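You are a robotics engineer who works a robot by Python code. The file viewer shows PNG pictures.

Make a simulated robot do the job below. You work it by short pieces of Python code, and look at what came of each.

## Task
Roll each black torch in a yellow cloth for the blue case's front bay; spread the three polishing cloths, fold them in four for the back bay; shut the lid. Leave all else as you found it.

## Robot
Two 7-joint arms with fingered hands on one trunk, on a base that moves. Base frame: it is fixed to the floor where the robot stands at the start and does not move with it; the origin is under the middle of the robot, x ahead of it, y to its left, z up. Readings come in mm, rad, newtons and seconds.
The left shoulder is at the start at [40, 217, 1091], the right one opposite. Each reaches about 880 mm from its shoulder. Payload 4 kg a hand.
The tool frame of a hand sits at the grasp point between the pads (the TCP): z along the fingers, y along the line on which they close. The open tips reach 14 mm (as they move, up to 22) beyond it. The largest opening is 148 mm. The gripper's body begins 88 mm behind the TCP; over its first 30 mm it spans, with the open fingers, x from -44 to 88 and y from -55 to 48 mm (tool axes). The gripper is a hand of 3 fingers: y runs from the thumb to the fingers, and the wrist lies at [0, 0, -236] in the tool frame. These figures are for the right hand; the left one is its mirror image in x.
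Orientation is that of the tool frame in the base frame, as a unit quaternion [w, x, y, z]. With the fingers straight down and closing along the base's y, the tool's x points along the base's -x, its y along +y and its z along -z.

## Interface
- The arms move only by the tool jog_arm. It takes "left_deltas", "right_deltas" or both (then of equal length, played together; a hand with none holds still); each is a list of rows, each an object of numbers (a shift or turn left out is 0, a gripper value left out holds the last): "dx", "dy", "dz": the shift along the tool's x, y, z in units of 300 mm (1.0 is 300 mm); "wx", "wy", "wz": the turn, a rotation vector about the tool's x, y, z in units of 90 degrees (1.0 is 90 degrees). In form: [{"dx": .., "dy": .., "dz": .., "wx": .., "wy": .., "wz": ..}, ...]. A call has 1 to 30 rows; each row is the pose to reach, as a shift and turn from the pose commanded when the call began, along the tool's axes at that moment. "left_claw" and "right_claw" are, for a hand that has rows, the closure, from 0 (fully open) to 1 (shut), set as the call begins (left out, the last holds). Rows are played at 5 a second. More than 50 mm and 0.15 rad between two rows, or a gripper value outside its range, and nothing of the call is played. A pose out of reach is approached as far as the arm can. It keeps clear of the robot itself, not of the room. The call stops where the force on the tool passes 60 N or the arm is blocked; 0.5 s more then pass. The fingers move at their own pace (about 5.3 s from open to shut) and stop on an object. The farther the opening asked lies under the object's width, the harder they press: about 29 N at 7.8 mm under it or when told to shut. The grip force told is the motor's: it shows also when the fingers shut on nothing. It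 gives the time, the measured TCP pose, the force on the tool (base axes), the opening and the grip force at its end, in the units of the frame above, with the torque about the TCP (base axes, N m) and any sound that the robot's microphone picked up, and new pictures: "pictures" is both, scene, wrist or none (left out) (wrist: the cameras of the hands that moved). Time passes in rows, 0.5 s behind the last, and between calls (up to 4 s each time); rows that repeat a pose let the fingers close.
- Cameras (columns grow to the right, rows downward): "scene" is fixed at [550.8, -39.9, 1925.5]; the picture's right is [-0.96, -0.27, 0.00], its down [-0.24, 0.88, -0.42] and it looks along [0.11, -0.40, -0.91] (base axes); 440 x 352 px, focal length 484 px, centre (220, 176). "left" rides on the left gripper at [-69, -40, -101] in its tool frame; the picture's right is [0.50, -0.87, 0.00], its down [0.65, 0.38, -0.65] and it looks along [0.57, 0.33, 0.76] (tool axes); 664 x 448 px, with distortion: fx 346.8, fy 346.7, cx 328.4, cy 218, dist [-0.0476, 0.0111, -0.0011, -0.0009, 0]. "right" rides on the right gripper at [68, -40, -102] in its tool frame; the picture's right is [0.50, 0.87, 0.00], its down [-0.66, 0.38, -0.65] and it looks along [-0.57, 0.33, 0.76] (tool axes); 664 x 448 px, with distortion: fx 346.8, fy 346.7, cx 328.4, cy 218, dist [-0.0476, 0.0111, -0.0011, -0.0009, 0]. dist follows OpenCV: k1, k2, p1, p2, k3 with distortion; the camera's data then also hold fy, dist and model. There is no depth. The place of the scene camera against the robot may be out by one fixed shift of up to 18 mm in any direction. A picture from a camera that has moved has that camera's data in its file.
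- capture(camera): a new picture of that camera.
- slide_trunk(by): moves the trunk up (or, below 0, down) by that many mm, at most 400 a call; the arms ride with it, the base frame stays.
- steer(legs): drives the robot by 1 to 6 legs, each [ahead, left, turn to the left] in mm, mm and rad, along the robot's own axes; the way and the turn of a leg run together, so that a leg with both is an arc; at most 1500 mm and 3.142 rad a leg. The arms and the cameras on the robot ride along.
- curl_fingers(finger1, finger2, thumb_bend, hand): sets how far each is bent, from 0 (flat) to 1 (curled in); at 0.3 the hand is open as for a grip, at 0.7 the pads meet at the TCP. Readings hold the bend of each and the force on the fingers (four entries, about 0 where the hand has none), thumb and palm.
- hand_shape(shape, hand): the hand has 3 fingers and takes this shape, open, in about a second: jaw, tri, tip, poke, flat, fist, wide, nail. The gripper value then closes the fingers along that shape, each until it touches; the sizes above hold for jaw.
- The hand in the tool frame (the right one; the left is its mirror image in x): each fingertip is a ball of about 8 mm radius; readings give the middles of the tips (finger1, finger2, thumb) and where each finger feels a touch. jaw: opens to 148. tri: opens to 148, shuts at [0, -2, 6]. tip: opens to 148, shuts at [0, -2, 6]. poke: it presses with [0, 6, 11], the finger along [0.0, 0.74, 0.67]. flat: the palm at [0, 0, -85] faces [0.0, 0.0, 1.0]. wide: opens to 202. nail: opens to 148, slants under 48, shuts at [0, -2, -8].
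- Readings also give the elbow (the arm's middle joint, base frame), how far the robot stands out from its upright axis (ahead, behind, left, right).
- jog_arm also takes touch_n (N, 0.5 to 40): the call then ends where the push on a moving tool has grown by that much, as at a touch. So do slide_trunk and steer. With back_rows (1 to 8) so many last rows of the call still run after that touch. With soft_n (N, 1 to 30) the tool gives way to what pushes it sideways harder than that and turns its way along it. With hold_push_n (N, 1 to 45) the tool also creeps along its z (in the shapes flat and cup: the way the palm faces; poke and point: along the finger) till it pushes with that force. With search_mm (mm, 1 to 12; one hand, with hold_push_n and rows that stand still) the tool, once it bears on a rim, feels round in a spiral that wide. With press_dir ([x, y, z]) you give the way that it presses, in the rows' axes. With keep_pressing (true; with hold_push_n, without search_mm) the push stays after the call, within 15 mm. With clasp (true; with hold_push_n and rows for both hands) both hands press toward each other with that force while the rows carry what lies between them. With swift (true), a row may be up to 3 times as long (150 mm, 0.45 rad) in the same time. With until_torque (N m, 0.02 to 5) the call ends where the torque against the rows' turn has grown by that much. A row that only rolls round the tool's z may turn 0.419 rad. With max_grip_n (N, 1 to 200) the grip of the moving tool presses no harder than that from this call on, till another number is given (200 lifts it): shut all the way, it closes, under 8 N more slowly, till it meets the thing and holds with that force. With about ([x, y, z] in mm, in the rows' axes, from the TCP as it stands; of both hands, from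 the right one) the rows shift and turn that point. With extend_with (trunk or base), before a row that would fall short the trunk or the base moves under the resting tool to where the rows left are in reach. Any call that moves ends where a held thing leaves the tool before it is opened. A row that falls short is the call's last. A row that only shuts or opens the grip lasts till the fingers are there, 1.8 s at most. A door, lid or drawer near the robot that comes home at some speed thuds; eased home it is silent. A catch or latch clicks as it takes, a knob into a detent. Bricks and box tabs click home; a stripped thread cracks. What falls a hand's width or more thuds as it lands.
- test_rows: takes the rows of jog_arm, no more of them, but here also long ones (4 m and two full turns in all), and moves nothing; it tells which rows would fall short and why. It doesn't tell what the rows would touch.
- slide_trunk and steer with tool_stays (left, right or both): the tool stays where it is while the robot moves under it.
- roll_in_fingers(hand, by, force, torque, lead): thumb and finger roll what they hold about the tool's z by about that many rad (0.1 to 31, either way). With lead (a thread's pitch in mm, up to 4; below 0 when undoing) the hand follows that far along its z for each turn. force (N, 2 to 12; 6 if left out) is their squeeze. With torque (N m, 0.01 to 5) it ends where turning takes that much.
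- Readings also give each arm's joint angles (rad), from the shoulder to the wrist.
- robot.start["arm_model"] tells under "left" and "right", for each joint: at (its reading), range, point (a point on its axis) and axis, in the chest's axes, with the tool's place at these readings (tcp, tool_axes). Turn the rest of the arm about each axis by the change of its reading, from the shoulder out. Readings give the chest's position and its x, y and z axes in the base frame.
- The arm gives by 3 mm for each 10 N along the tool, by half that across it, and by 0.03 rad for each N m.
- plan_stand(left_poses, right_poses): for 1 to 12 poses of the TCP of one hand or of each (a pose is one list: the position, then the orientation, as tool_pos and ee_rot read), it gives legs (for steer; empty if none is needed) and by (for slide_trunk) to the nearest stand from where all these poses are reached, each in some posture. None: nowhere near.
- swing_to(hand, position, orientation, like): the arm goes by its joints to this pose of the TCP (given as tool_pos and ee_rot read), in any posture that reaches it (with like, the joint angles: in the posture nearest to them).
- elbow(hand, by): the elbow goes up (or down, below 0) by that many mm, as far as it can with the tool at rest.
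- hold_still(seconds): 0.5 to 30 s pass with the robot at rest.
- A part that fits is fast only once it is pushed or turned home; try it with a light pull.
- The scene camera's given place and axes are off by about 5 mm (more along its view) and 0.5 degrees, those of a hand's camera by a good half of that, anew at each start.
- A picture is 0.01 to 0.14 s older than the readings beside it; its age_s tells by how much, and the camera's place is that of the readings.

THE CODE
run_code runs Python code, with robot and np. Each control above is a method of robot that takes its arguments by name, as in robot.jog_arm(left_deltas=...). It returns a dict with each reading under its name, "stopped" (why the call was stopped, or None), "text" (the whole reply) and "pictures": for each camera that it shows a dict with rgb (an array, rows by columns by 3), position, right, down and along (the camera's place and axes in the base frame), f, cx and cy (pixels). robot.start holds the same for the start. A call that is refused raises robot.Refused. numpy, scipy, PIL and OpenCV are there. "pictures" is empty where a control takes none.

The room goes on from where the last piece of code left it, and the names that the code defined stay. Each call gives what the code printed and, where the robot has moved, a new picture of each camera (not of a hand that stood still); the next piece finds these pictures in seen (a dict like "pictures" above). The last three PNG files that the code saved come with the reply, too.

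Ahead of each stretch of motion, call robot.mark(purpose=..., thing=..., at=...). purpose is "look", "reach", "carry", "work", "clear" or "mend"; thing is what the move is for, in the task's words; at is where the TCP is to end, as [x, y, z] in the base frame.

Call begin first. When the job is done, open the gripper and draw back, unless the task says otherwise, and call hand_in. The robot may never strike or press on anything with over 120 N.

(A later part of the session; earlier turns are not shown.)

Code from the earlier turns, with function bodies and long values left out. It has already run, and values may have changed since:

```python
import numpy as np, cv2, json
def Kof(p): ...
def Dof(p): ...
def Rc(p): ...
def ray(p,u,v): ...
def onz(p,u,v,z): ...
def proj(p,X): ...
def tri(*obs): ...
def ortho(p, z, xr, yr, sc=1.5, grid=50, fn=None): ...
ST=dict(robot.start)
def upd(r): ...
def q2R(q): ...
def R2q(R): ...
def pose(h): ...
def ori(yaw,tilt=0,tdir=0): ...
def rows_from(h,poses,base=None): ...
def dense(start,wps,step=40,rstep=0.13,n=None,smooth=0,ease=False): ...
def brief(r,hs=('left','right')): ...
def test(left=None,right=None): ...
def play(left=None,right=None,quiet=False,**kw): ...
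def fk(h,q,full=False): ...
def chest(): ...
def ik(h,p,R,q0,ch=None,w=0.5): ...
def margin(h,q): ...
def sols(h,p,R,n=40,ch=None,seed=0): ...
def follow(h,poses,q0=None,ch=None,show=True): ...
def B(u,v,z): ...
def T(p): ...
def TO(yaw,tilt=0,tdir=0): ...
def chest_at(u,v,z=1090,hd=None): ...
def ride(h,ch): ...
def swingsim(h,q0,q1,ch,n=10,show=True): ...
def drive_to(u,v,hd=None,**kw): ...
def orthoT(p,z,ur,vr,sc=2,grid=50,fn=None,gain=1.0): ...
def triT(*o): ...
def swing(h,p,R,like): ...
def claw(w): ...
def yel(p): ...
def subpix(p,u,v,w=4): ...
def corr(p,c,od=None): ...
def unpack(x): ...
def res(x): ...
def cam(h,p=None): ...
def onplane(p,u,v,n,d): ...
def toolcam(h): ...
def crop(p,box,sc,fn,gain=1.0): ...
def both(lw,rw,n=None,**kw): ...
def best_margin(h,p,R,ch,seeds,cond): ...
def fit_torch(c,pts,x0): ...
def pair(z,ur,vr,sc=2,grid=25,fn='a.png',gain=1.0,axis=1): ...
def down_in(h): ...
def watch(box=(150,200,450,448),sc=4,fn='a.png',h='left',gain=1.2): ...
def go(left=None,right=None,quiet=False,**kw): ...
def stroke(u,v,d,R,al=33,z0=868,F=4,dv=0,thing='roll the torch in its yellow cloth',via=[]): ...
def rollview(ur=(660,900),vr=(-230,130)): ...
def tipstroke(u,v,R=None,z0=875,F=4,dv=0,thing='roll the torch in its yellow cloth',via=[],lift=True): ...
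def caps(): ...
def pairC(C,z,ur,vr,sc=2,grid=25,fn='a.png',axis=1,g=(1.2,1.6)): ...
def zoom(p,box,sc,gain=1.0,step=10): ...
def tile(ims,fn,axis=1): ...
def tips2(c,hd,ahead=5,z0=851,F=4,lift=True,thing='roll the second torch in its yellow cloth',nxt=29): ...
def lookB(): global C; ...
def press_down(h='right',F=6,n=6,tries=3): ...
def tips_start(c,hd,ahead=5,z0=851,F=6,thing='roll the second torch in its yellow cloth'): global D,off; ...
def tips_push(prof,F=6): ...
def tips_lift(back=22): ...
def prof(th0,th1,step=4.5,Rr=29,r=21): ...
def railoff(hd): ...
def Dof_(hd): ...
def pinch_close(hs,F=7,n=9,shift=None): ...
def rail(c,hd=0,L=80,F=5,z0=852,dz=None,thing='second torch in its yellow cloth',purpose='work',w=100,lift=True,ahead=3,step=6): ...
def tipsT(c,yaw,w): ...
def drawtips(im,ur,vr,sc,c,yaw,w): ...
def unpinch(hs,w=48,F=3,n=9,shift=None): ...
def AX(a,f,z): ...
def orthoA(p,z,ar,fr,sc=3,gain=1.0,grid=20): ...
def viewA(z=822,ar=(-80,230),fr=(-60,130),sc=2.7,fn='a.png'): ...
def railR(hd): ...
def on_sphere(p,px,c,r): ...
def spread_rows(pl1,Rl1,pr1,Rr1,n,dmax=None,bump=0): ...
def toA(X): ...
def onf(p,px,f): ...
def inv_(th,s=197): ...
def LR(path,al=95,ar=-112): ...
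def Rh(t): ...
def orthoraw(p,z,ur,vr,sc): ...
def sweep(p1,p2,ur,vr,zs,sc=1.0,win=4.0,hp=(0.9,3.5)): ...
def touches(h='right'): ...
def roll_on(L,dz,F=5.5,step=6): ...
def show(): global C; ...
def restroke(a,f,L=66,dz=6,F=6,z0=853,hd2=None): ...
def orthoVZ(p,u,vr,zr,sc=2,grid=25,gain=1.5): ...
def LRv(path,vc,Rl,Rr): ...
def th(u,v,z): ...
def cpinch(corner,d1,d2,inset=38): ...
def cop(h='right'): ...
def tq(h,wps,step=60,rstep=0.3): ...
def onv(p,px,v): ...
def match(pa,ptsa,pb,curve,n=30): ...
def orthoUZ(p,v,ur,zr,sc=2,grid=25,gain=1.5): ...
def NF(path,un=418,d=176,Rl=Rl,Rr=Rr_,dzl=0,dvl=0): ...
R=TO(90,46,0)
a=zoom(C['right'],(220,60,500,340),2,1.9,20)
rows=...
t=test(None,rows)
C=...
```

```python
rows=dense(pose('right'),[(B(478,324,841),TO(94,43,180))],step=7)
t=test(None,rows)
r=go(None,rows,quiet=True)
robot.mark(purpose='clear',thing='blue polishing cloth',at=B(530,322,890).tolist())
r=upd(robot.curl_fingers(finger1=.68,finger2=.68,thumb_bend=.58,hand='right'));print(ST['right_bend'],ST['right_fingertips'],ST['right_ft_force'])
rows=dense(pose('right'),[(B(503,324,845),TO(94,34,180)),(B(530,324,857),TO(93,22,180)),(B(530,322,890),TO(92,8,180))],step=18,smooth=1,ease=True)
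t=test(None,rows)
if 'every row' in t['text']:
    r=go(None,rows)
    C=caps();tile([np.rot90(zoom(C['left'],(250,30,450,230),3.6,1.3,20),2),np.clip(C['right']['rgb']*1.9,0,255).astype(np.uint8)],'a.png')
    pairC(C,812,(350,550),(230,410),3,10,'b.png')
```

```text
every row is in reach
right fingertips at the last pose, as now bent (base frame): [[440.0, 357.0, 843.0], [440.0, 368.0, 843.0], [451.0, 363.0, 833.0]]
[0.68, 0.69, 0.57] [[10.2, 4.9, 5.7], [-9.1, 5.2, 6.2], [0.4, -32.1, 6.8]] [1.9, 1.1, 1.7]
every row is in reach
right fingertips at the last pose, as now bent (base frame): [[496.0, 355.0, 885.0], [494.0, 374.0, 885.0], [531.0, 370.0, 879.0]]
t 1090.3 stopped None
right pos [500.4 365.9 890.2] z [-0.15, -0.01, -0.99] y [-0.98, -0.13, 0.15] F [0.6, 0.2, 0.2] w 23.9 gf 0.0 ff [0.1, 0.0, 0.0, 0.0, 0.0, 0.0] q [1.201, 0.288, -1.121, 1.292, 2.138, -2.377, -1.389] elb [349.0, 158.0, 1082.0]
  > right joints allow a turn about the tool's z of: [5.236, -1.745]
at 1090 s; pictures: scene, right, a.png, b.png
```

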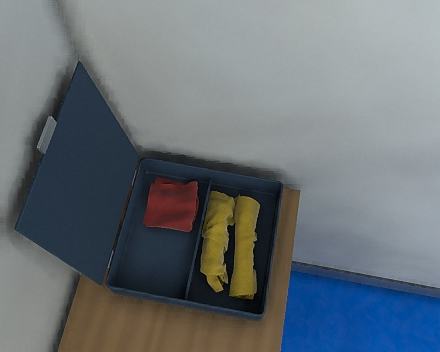

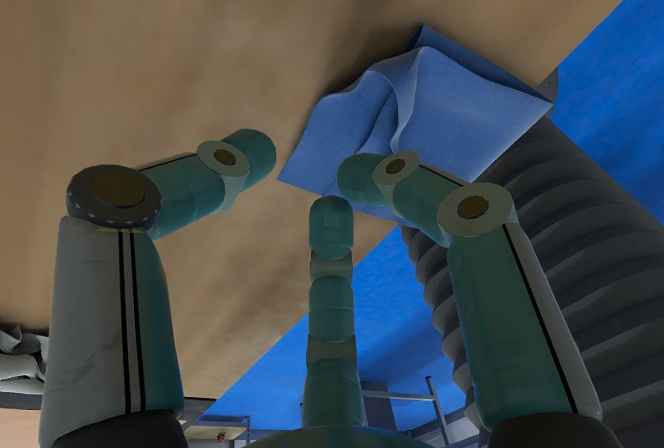

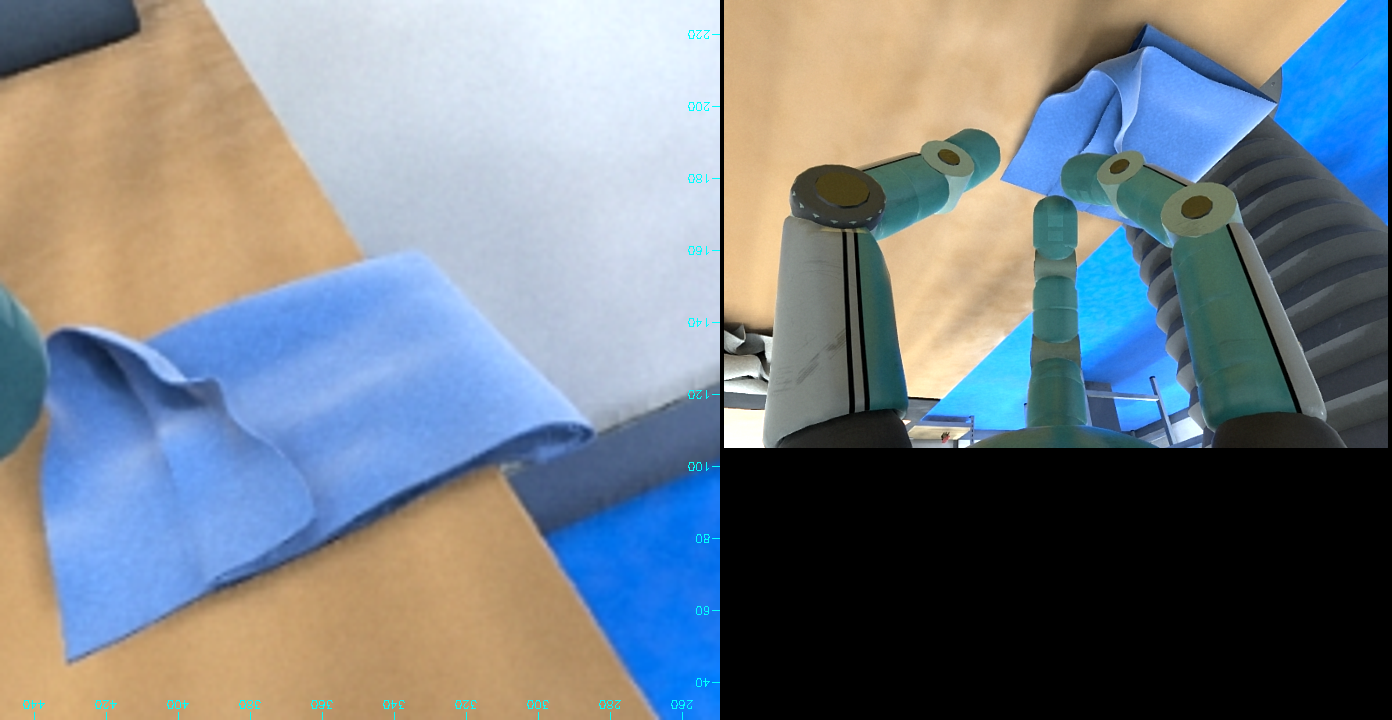

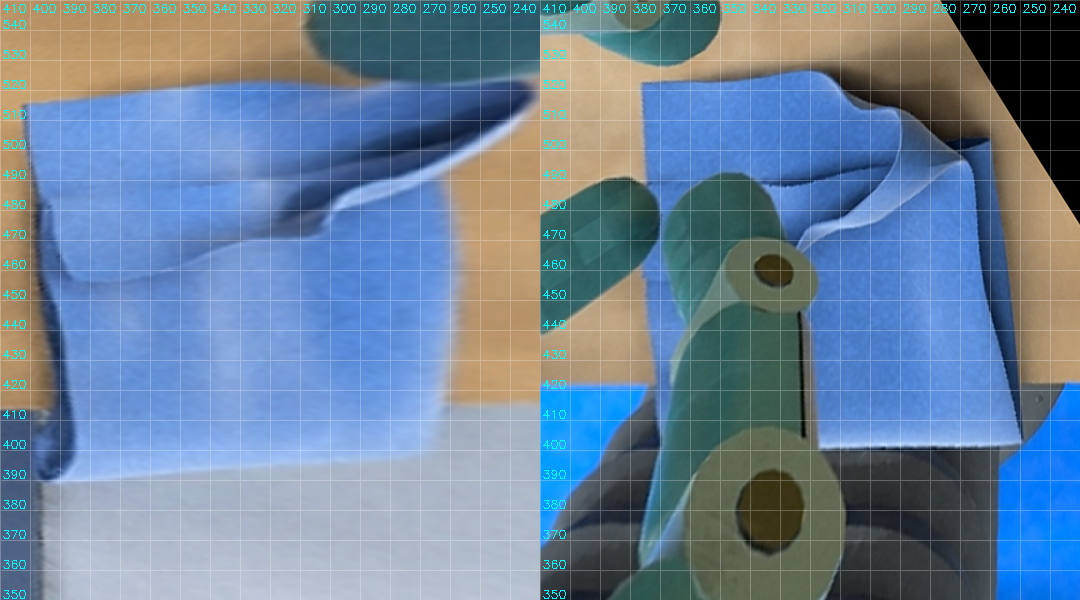

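```python
robot.mark(purpose='reach',thing='folded blue polishing cloth',at=B(411,322,820).tolist())
r=upd(robot.curl_fingers(finger1=.68,finger2=.68,thumb_bend=.27,hand='right'))
R=TO(92,45,0)
rows=dense(pose('right'),[(B(455,322,888),TO(92,18,0)),(B(378,322,862),TO(92,36,0)),(B(358,322,815),TO(92,42,0)),(B(370,322,778),R),(B(401,322,777),R)],step=28,smooth=1,ease=True)
t=test(None,rows)
if 'every row' in t['text']:
    r=go(None,rows,quiet=True)
    C=caps();a=np.rot90(zoom(C['left'],(240,40,420,220),3.6,1.3,20),2)
    rows=dense(pose('right'),[(B(401.5,322,808),R),(B(404,322,818),R)],step=10)
    r=go(None,rows,touch_n=5)
    C=caps();tile([a,np.rot90(zoom(C['left'],(240,40,420,220),3.6,1.3,20),2)],'a.png')
```

```text
every row is in reach
right fingertips at the last pose, as now bent (base frame): [[374.0, 345.0, 769.0], [372.0, 364.0, 768.0], [432.0, 362.0, 827.0]]
t 1096.1 stopped stopped in row 3 (right hand): the force on the tool changed by as much as was asked; the commanded pose now lies on the row's line, as far along as the tool got
right pos [370.2 354.7 786.4] z [0.7, 0.06, -0.71] y [-0.7, -0.09, -0.7] F [-5.8, -2.2, 1.9] w 77.5 gf 2.9 ff [5.3, 0.5, 0.0, 0.0, 0.0, 0.1] q [0.796, 0.541, -1.682, 2.255, 0.682, -2.122, -0.787] elb [250.0, 65.0, 967.0]
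  > right joints allow a turn about the tool's z of: [3.316, -2.967]
  > stopped in row 3 (right hand): the force on the tool changed by as much as was asked; the commanded pose now lies on the row's line, as far along as the tool got
at 1096 s; pictures: scene, right, a.png
```

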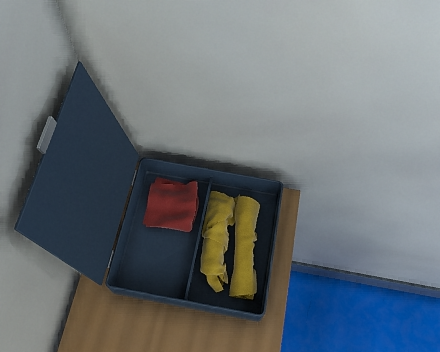

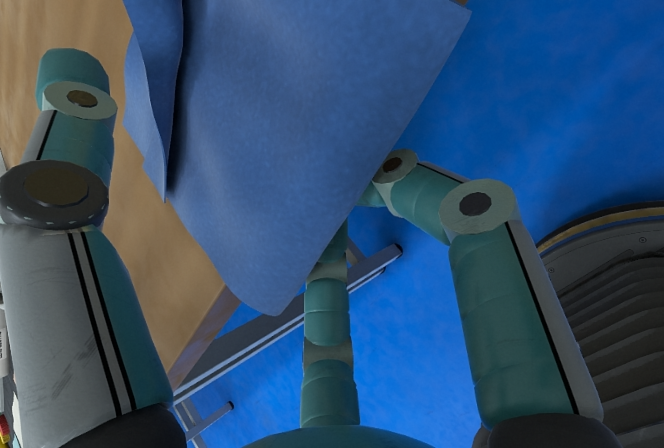

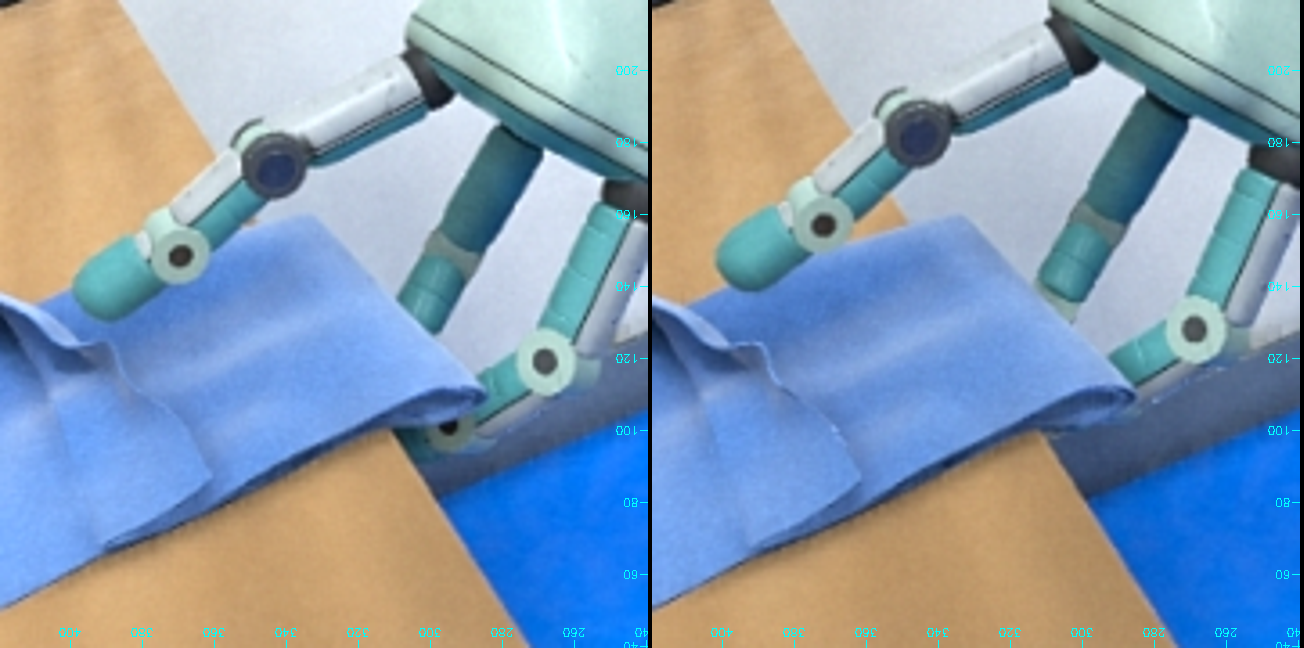

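```python
print(T(pose('right')[0]))
R=TO(91,45,0)
rows=dense(pose('right'),[(B(396,322,790),R),(B(396,322,810),R),(B(399,322,818),R),(B(408,322,820),R)],step=8)
r=go(None,rows)
C=caps();tile([np.rot90(zoom(C['left'],(250,30,450,230),3.4,1.3,20),2),np.clip(C['right']['rgb']*1.9,0,255).astype(np.uint8)],'a.png')
```

```text
[399.  322.  786.4]
resumed after: stopped in row 2 (right hand): the held thing left the tool; the commanded pose is now the measured one
t 1098.2 stopped None
right pos [379.1 355.5 820.1] z [0.7, 0.06, -0.71] y [-0.7, -0.08, -0.71] F [-0.3, -0.6, -1.0] w 80.6 gf 0.2 ff [0.0, 0.0, 0.1, 0.1, 0.1, 0.1] q [0.812, 0.543, -1.595, 2.325, 0.799, -2.222, -0.777] elb [256.0, 65.0, 973.0]
  > right joints allow a turn about the tool's z of: [3.142, -2.967]
at 1098 s; pictures: scene, right, a.png
```

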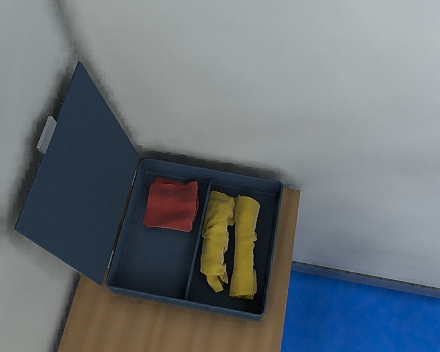

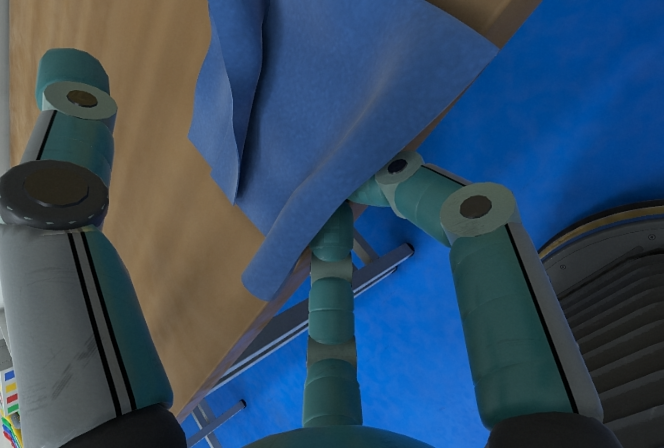

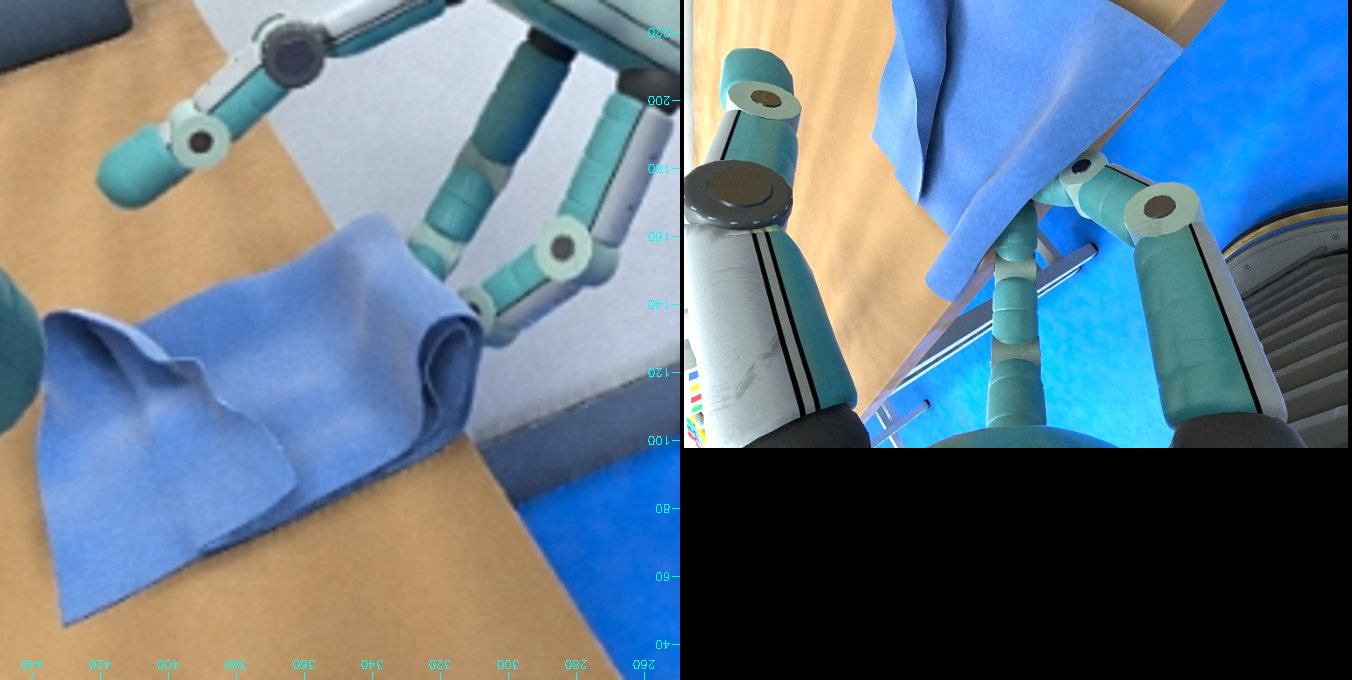

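```python
R=TO(91,30,0)
rows=dense(pose('right'),[(B(411,322,819),R)],step=8,rstep=.09)
r=go(None,rows,quiet=True)
r=upd(robot.curl_fingers(finger1=.74,finger2=.74,thumb_bend=.80,hand='right'));print(ST['right_bend'],ST['right_fingertips'],ST['right_ft_force'])
C=caps();tile([np.rot90(zoom(C['left'],(250,30,450,230),3.4,1.3,20),2),np.clip(C['right']['rgb']*1.9,0,255).astype(np.uint8)],'a.png')
```

```text
[0.7, 0.7, 0.68] [[6.1, 5.5, 4.4], [-6.1, 7.1, 3.9], [0.0, -8.9, 3.5]] [-0.4, -0.9, -1.0]
at 1101 s; pictures: scene, right, a.png
```

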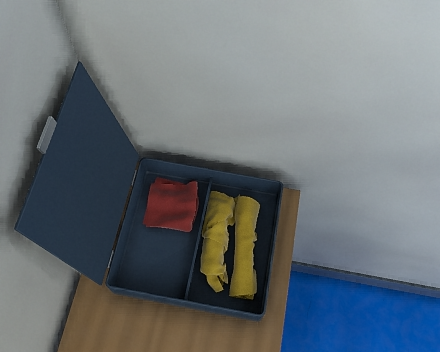

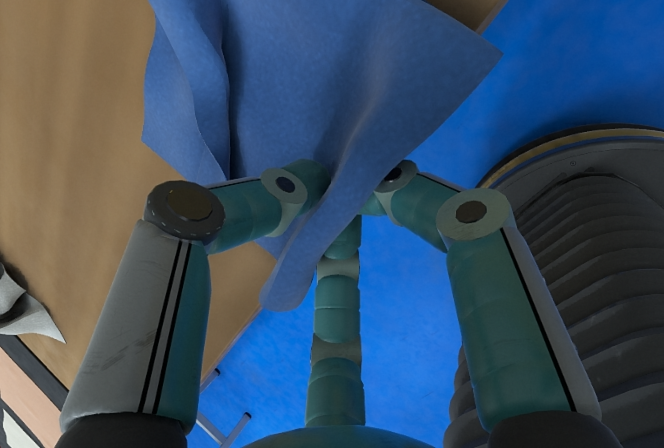

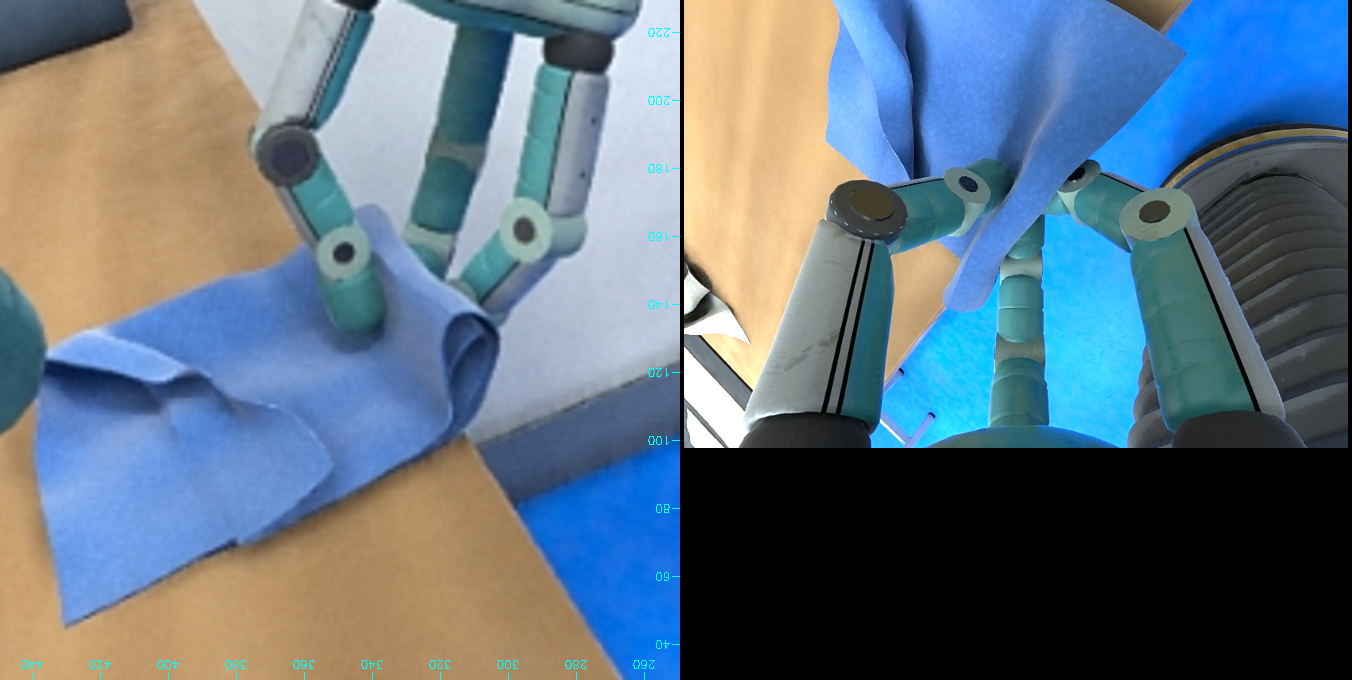

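```python
robot.mark(purpose='carry',thing='folded blue polishing cloth',at=B(470,322,955).tolist())
rows=dense(pose('right'),[(B(425,322,865),TO(91,28,0)),(B(470,322,955),TO(90,22,0))],step=22,smooth=1,ease=True)
t=test(None,rows)
if 'every row' in t['text']:
    r=go(None,rows)
    C=caps();tile([np.rot90(zoom(C['left'],(340,70,540,320),3,1.4,20),2),np.clip(C['right']['rgb']*1.9,0,255).astype(np.uint8)],'a.png')
```

```text
every row is in reach
right fingertips at the last pose, as now bent (base frame): [[437.0, 355.0, 949.0], [435.0, 367.0, 948.0], [451.0, 362.0, 954.0]]
t 1102.8 stopped None
right pos [441.  361.3 955.5] z [0.37, 0.03, -0.93] y [-0.92, -0.08, -0.37] F [-0.1, -0.3, -0.9] w 1.8 gf 0.0 ff [0.0, 0.0, 0.0, 0.0, 0.0, 0.1] q [1.335, 0.524, -1.354, 2.131, 1.812, -2.173, -0.885] elb [341.0, 78.0, 1128.0]
  > right joints allow a turn about the tool's z of: [3.84, -2.269]
at 1103 s; pictures: scene, right, a.png
```

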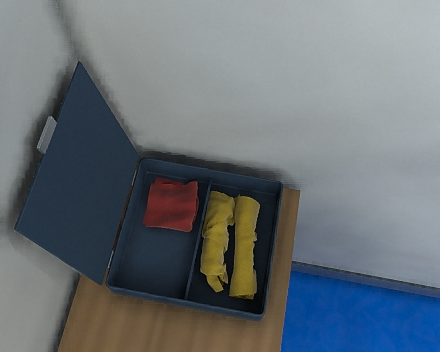

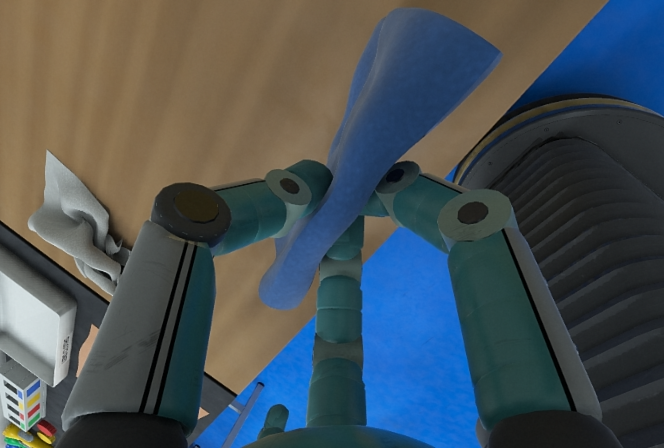

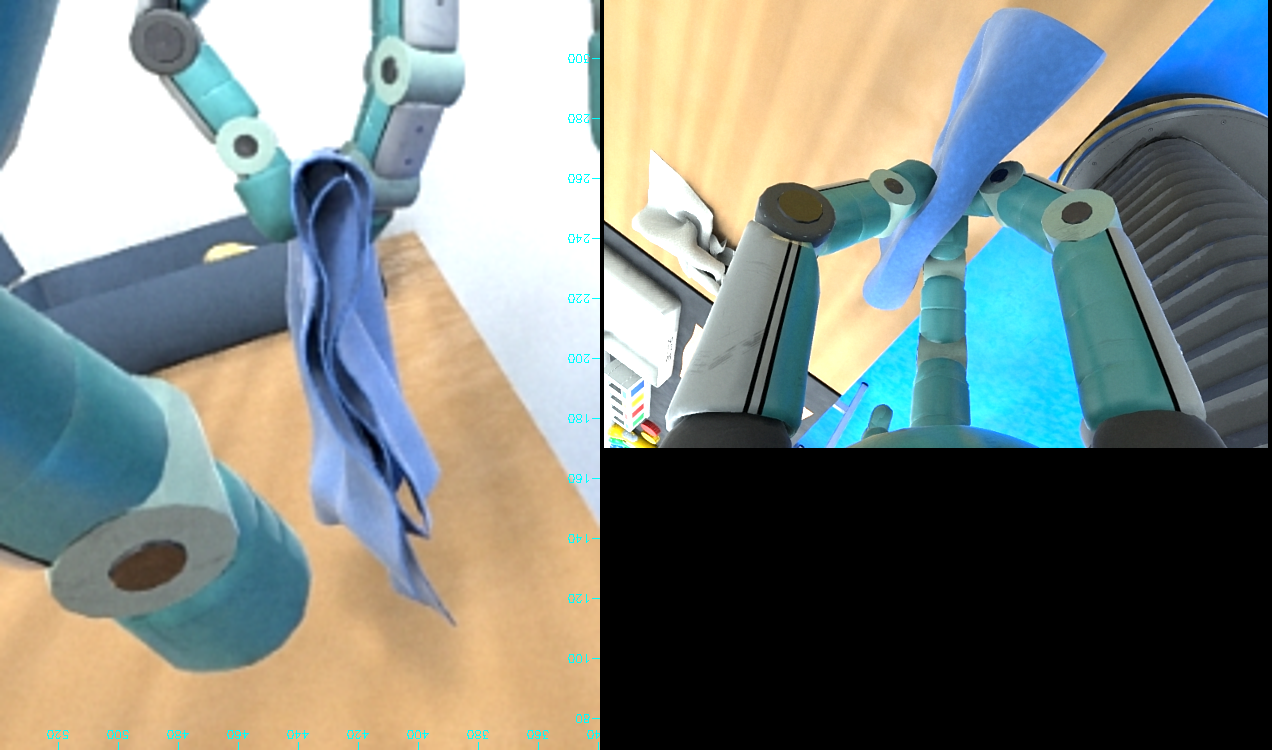

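```python
robot.mark(purpose='carry',thing='folded blue polishing cloth',at=B(770,-326,1005).tolist())
r=drive_to(104,40)
rows=dense(pose('right'),[(B(660,-170,1012),TO(90,28,0)),(B(755,-320,1015),TO(90,30,0)),(B(772,-326,1000),TO(90,30,0))],step=35,smooth=2,ease=True)
t=test(None,rows)
if 'every row' in t['text']:
    r=go(None,rows,pictures='both')
    C=caps();S=r['pictures']['scene']
    tile([np.rot90(zoom(C['left'],(300,120,664,380),2,1.4,20),2),np.clip(C['right']['rgb']*2.0,0,255).astype(np.uint8)],'a.png')
    orthoT(C['right'],871,(600,860),(-460,-200),3,20,'b.png',2.2)
```

```text
t 1106.0 stopped None
left pos [534.9 190.7 945. ] z [0.09, -0.57, -0.82] y [-0.97, -0.24, 0.05] F [-1.4, -0.6, -0.2] w 89.7 gf 0.1 ff [0.0, 0.0, 0.1, 0.0, 0.0, 0.0] q [0.998, 0.792, -0.981, 2.04, -2.084, 1.562, 0.798] elb [338.0, 533.0, 1064.0]
right pos [594.1  -5.8 955. ] z [0.37, 0.03, -0.93] y [-0.92, -0.09, -0.38] F [-0.5, -0.8, 0.0] w 1.8 gf 0.0 ff [0.1, 0.0, 0.1, 0.0, 0.1, 0.1] q [1.335, 0.524, -1.354, 2.131, 1.812, -2.173, -0.885] elb [496.0, -289.0, 1128.0]
robot [100.9, 51.6, 0.096] [104.9  42.8   0. ] [106.2, 51.0, 1198.2]
every row is in reach
right fingertips at the last pose, as now bent (base frame): [[792.0, -265.0, 993.0], [791.0, -253.0, 993.0], [806.0, -257.0, 1000.0]]
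t 1109.8 stopped None
right pos [ 796.3 -257.8 1000.8] z [0.5, 0.04, -0.87] y [-0.86, -0.08, -0.5] F [-0.4, -0.3, -0.7] w 1.8 gf 0.0 ff [0.0, 0.0, 0.1, 0.1, 0.1, 0.1] q [1.19, 0.815, -0.876, 1.452, 1.545, -1.759, -2.14] elb [437.0, -387.0, 1119.0]
  > right joints allow a turn about the tool's z of: [5.061, -0.873]
at 1110 s; pictures: scene, right, left, a.png, b.png
```

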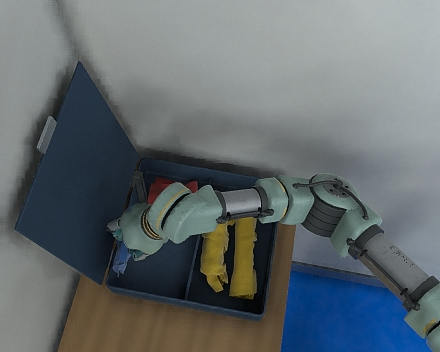

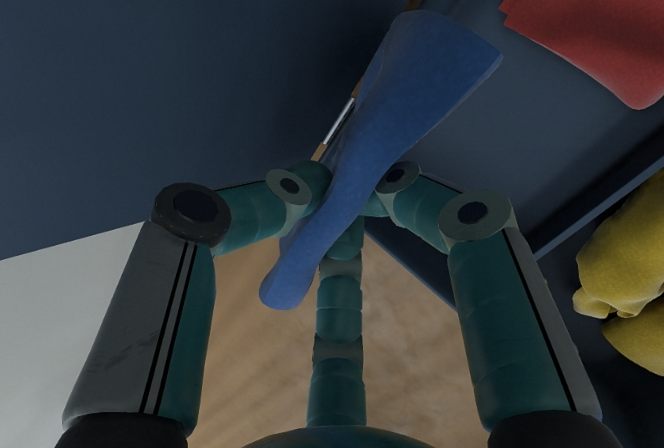

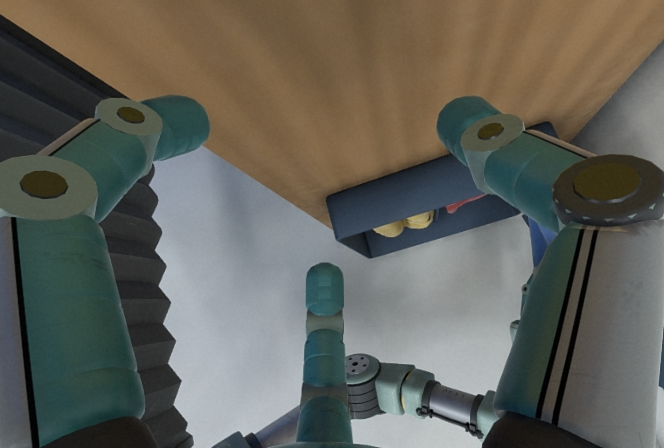

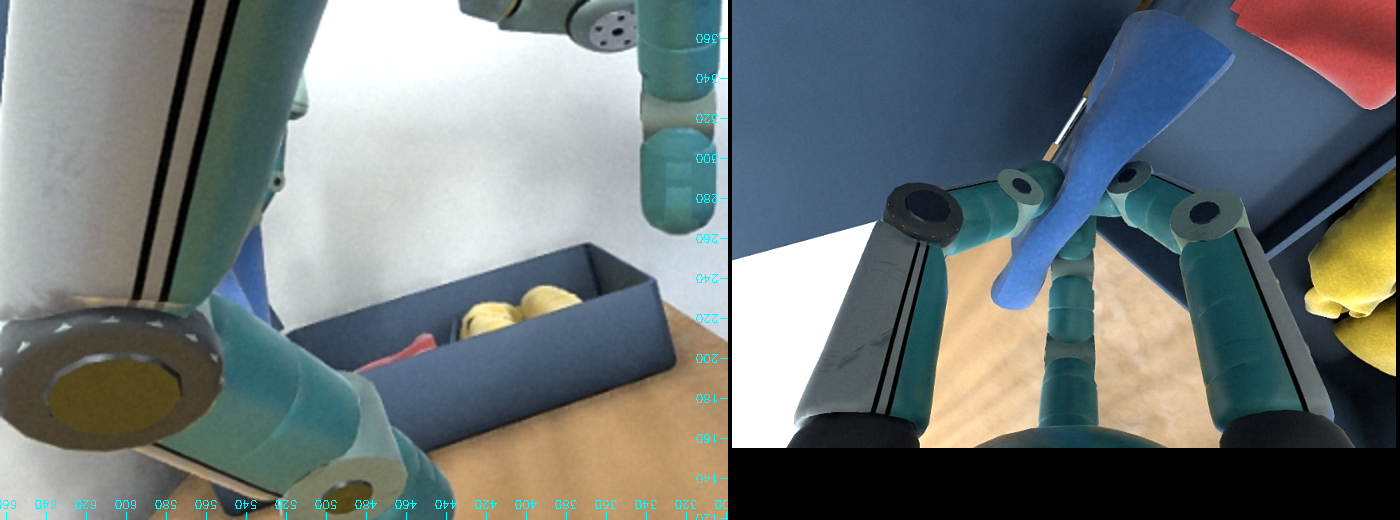

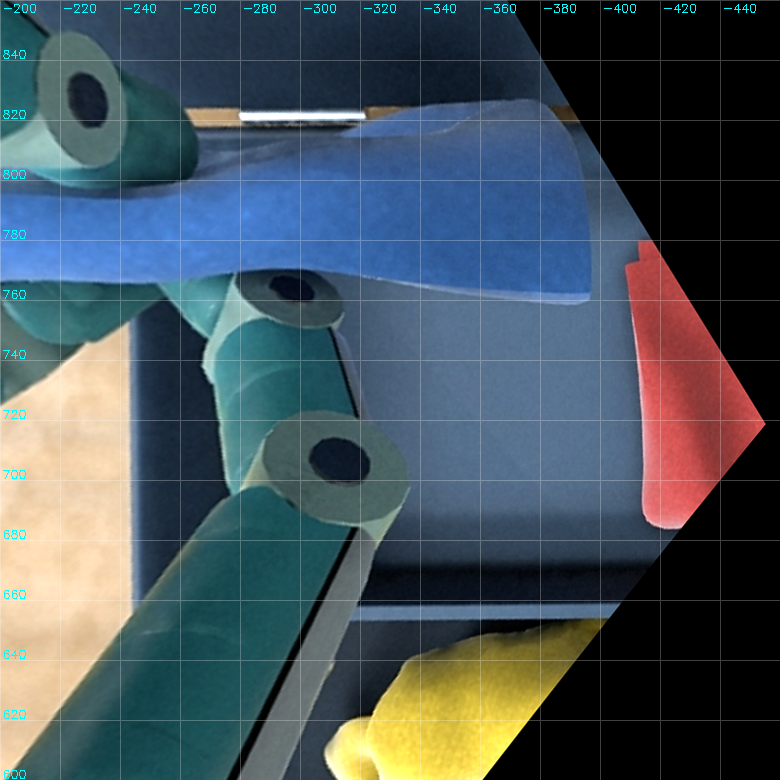

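```python
robot.mark(purpose='carry',thing='folded blue polishing cloth',at=B(689,-324,840).tolist())
R=TO(90,32,0)
rows=dense(pose('right'),[(B(786,-324,955),R),(B(787,-324,930),R),(B(762,-324,903),R),(B(724,-324,868),R),(B(689,-324,840),R)],step=14,smooth=1,ease=True)
t=test(None,rows)
if 'every row' in t['text']:
    r=go(None,rows,pictures='both')
    C=caps();S=r['pictures']['scene']
    tile([zoom(S,(80,140,260,320),3,1.6,20),np.clip(C['right']['rgb']*2.0,0,255).astype(np.uint8)],'a.png')
```

```text
every row is in reach
right fingertips at the last pose, as now bent (base frame): [[710.0, -271.0, 832.0], [709.0, -259.0, 832.0], [724.0, -263.0, 840.0]]
t 1113.8 stopped None
right pos [ 714.4 -263.6  840.6] z [0.53, 0.05, -0.85] y [-0.85, -0.07, -0.53] F [0.2, -0.7, -0.2] w 1.8 gf 0.1 ff [0.1, 0.0, 0.0, 0.0, 0.1, 0.0] q [0.737, 0.956, -0.855, 1.731, 1.192, -1.375, -2.091] elb [354.0, -430.0, 1042.0]
  > right joints allow a turn about the tool's z of: [6.283, -0.873]
at 1114 s; pictures: scene, right, a.png
```

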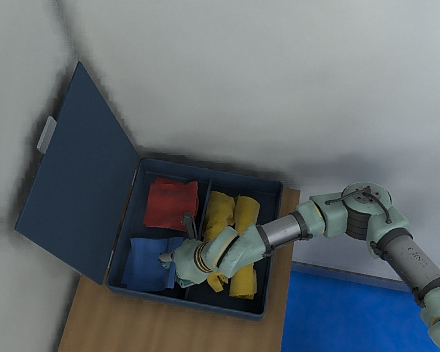

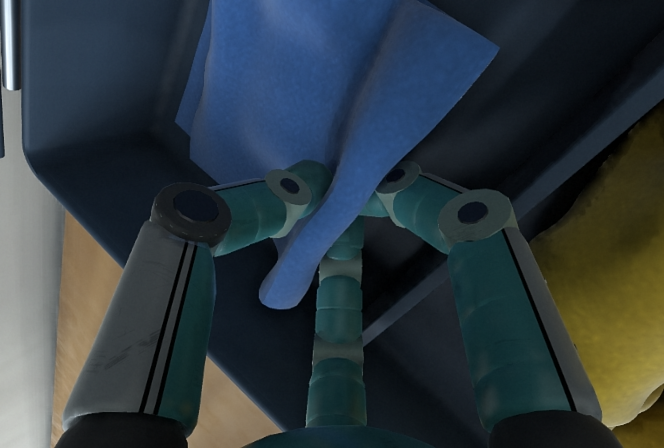

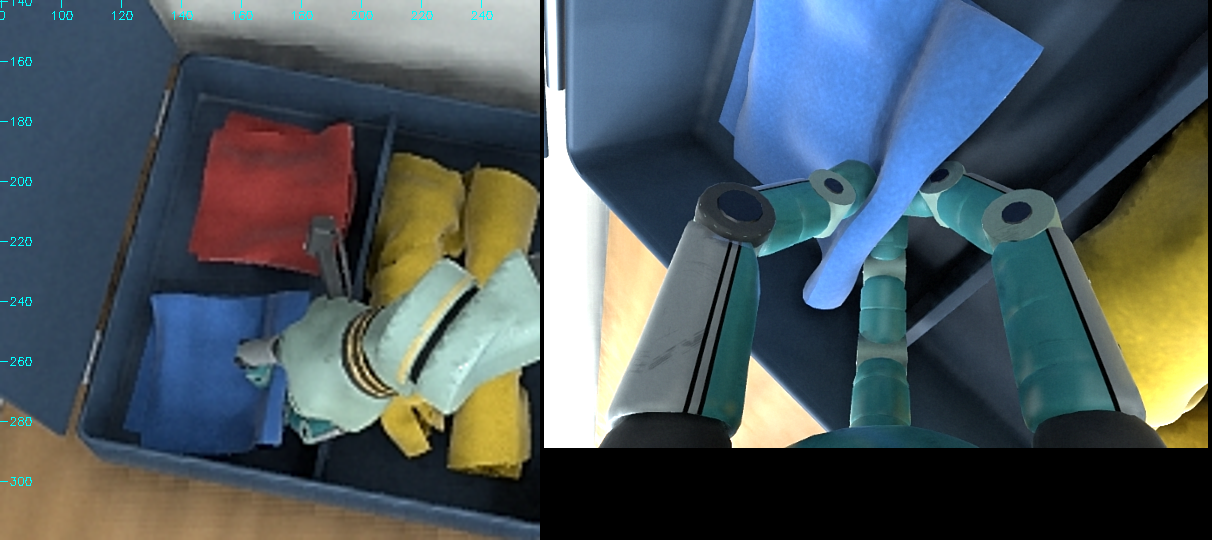

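```python
robot.mark(purpose='clear',thing='folded blue polishing cloth',at=B(650,-310,930).tolist())
r=upd(robot.curl_fingers(finger1=.68,finger2=.68,thumb_bend=.48,hand='right'))
rows=dense(pose('right'),[(B(672,-324,841),TO(90,28,0)),(B(658,-324,850),TO(90,22,0)),(B(652,-322,880),TO(88,18,0)),(B(660,-305,935),TO(80,12,0))],step=14,smooth=1,ease=True)
t=test(None,rows)
if 'every row' in t['text']:
    r=go(None,rows,pictures='both')
    C=caps();S=r['pictures']['scene']
    tile([zoom(S,(80,140,260,320),3,1.6,20),np.clip(C['right']['rgb']*2.0,0,255).astype(np.uint8)],'a.png')
```

```text
every row is in reach
right fingertips at the last pose, as now bent (base frame): [[679.0, -258.0, 927.0], [679.0, -238.0, 928.0], [731.0, -253.0, 938.0]]
t 1118.5 stopped None
right pos [ 683.5 -248.4  934.2] z [0.21, 0.02, -0.98] y [-0.97, 0.09, -0.21] F [0.6, -0.4, 0.5] w 39.5 gf 0.0 ff [0.1, 0.0, 0.0, 0.0, 0.0, 0.0] q [1.14, 0.923, -1.014, 1.681, 1.854, -1.988, -1.669] elb [409.0, -416.0, 1112.0]
  > right joints allow a turn about the tool's z of: [4.712, -1.396]
at 1119 s; pictures: scene, right, a.png
```

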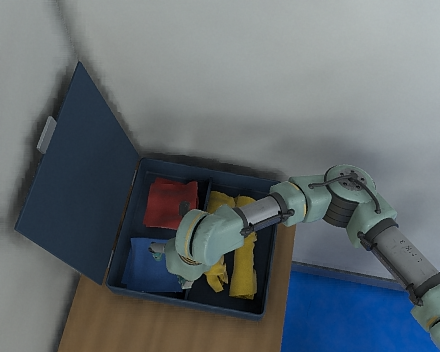

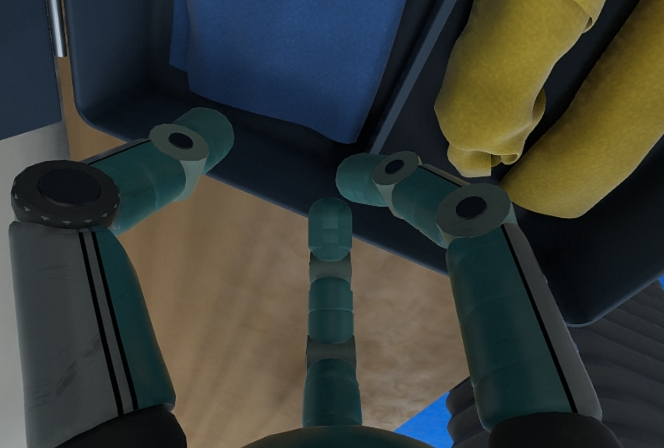

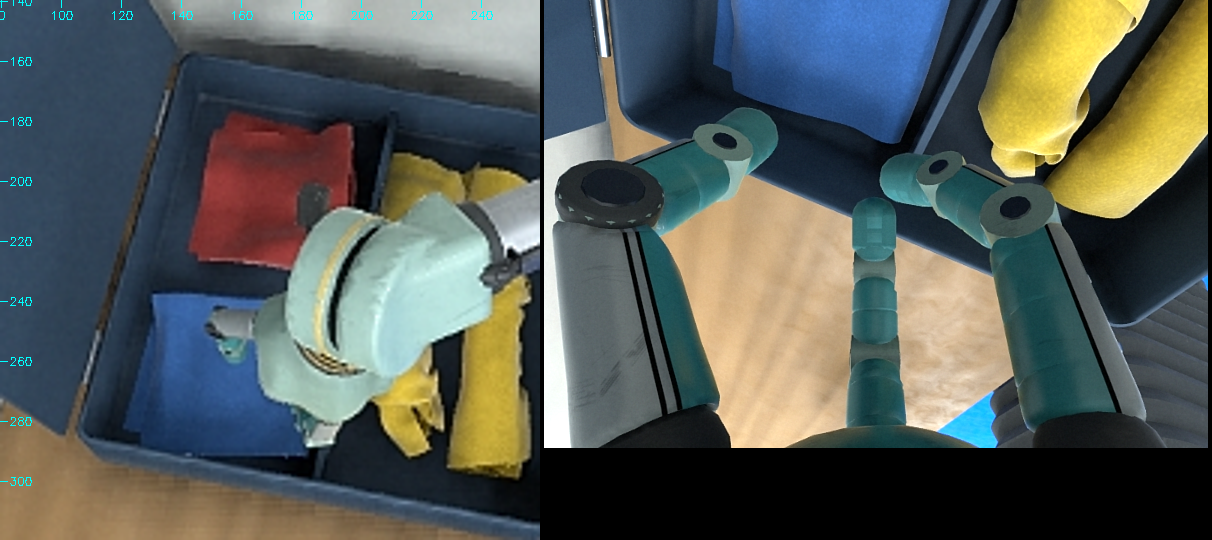

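```python
robot.mark(purpose='reach',thing='white polishing cloth',at=B(735,660,985).tolist())
print(cpinch((784,596),90,168))
l,rr=both([(B(735,325,985),TO(130,6,0))],[(B(610,-215,950),TO(65,22,50)),(B(560,-140,935),TO(52,32,82))],step=35,smooth=1,ease=True)
t=test(l,rr)
if 'every row' in t['text']:
    r=go(l,rr,left_claw=claw(70),right_claw=claw(70),quiet=True)
    r=drive_to(104,380)
    C=caps();tile([np.clip(C['left']['rgb']*1.1,0,255).astype(np.uint8),np.rot90(np.clip(C['right']['rgb']*1.6,0,255).astype(np.uint8),2)],'a.png')
    orthoT(C['left'],805,(520,840),(560,800),3,20,'b.png',1.2)
```

```text
(array([760.1, 625.5]), [39, 159, -81])
every row is in reach
left fingertips at the last pose, as now bent (base frame): [[655.0, 401.0, 974.0], [718.0, 337.0, 980.0], [743.0, 424.0, 983.0]]
right fingertips at the last pose, as now bent (base frame): [[561.0, -93.0, 927.0], [572.0, -79.0, 936.0], [611.0, -111.0, 918.0]]
t 1123.7 stopped None
left pos [680.5 715.2 984.8] z [0.1, 0.01, -0.99] y [-0.71, -0.7, -0.08] F [-0.1, 0.0, 0.3] w 68.6 gf 0.1 ff [0.1, 0.0, 0.1, 0.0, 0.0, 0.0] q [1.522, 0.623, -1.382, 1.208, -2.368, 1.969, 0.618] elb [393.0, 817.0, 1189.0]
right pos [542.4 238.6 935.4] z [0.03, 0.53, -0.85] y [-0.83, 0.48, 0.27] F [0.4, 1.8, 0.0] w 70.7 gf 0.1 ff [0.0, 0.0, 0.0, 0.1, 0.0, 0.0] q [0.974, 0.96, -0.956, 1.991, 2.044, -1.56, -1.117] elb [354.0, -97.0, 1084.0]
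robot [72.7, 386.1, 0.084] [105.2 378.5   0. ] [79.3, 384.3, 1197.5]
at 1124 s; pictures: scene, right, left, a.png, b.png
```

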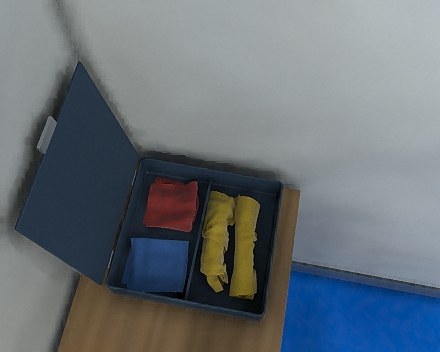

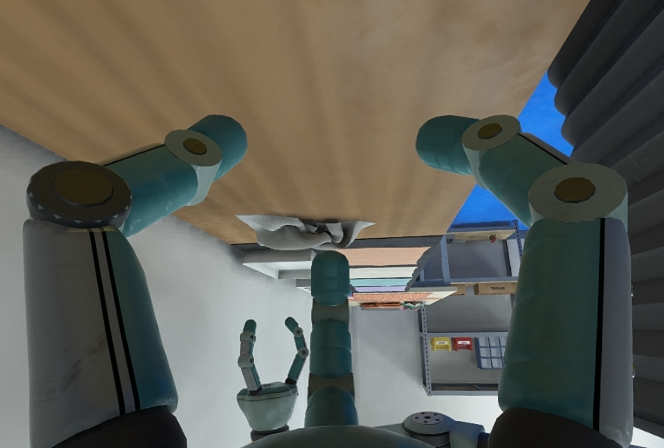

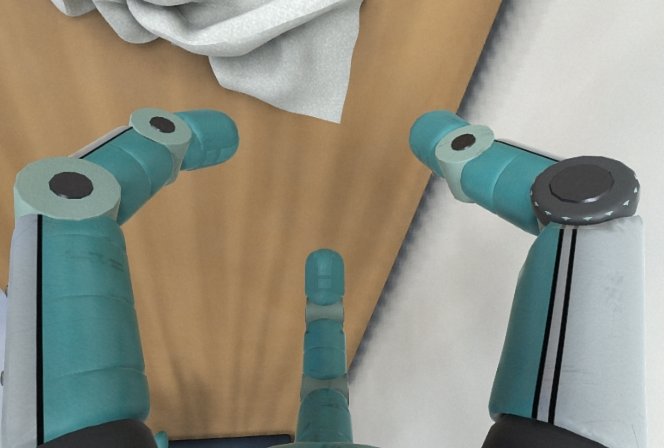

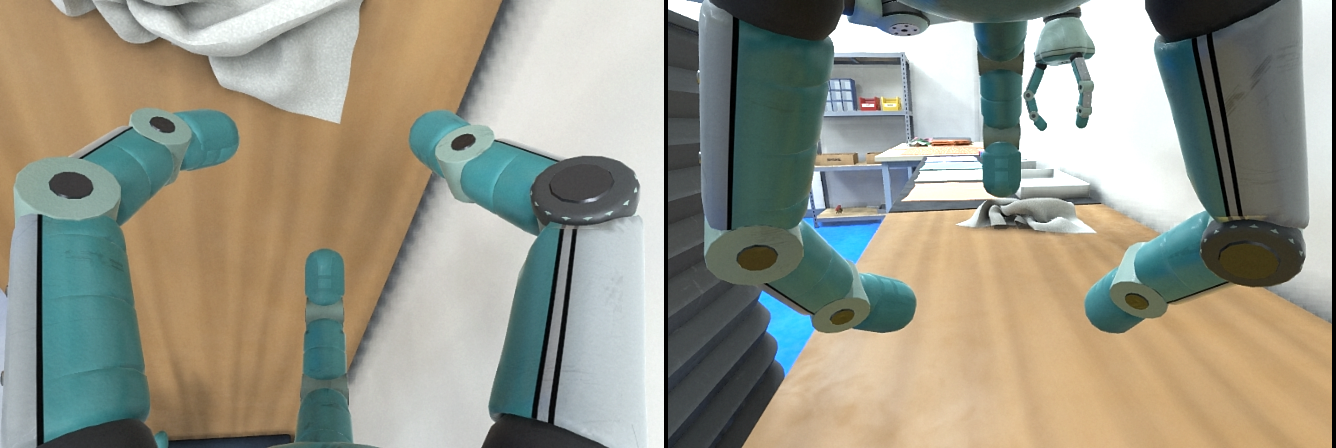

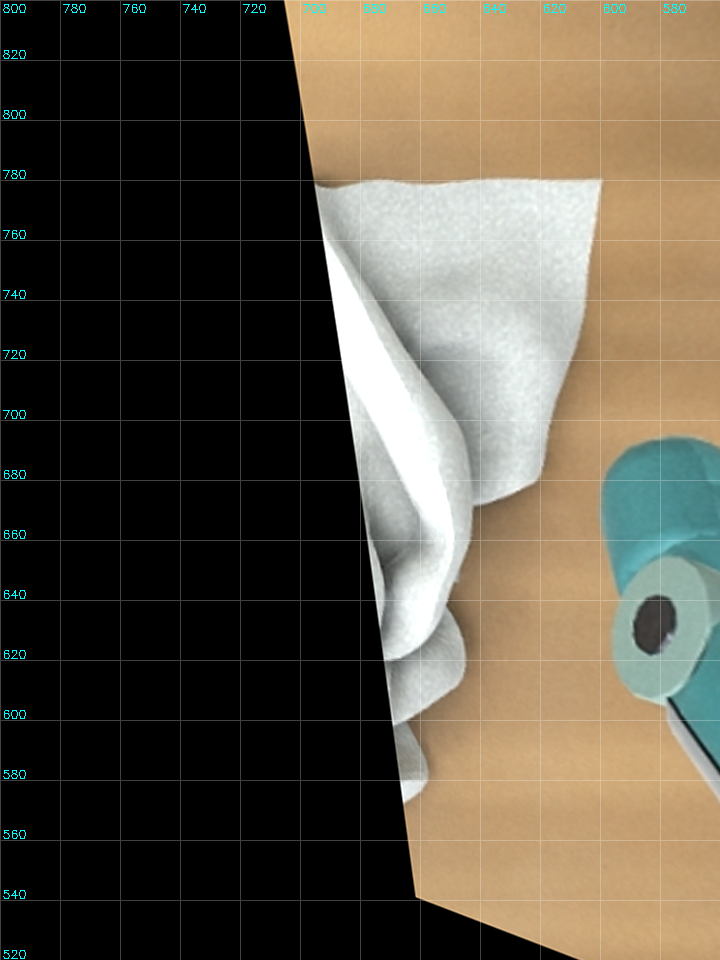

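```python
c,yw=cpinch((780,598.5),90,173);print(c,yw)
R=TO(yw[0])
robot.mark(purpose='reach',thing='white polishing cloth',at=B(c[0],c[1],816).tolist())
rows=dense(pose('left'),[(B(c[0]-2,c[1]+2,860),R),(B(c[0],c[1],818.5),R)],step=24,smooth=1,ease=True)
t=test(rows)
if 'every row' in t['text']:
    r=go(rows,left_claw=claw(44))
    C=caps()
    ur,vr,sc=(700,810),(570,680),6
    p,R=pose('left');tips=[T(p+R.apply(t)) for t in ST['left_fingertips']];print(np.round(tips,1))
    im=orthoT(C['left'],802,ur,vr,sc,10,None,1.3)
    for t in tips: cv2.circle(im,(int((vr[1]-t[1])*sc),int((ur[1]-t[0])*sc)),int(2*sc),(255,0,0),1)
    tile([im,np.clip(C['left']['rgb']*1.2,0,255).astype(np.uint8)],'a.png')
```

```text
[754.8 627. ] [42, 162, -78]
every row is in reach
left fingertips at the last pose, as now bent (base frame): [[709.0, 730.0, 813.0], [658.0, 676.0, 813.0], [730.0, 659.0, 813.0]]
t 1127.4 stopped None
left pos [699.4 687.8 819. ] z [0.0, 0.0, -1.0] y [-0.73, 0.68, 0.0] F [-0.6, 0.2, 0.6] w 44.2 gf 0.1 ff [0.0, 0.1, 0.1, 0.1, 0.0, 0.0] q [1.351, 0.386, -1.593, 0.757, -2.115, 1.607, -0.93] elb [427.0, 739.0, 1121.0]
  > left joints allow a turn about the tool's z of: [2.094, -4.189]
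[[764.5 654.9 812.1]
 [726.4 619.9 812.9]
 [775.8 603.5 812.4]]
at 1127 s; pictures: scene, left, a.png
```

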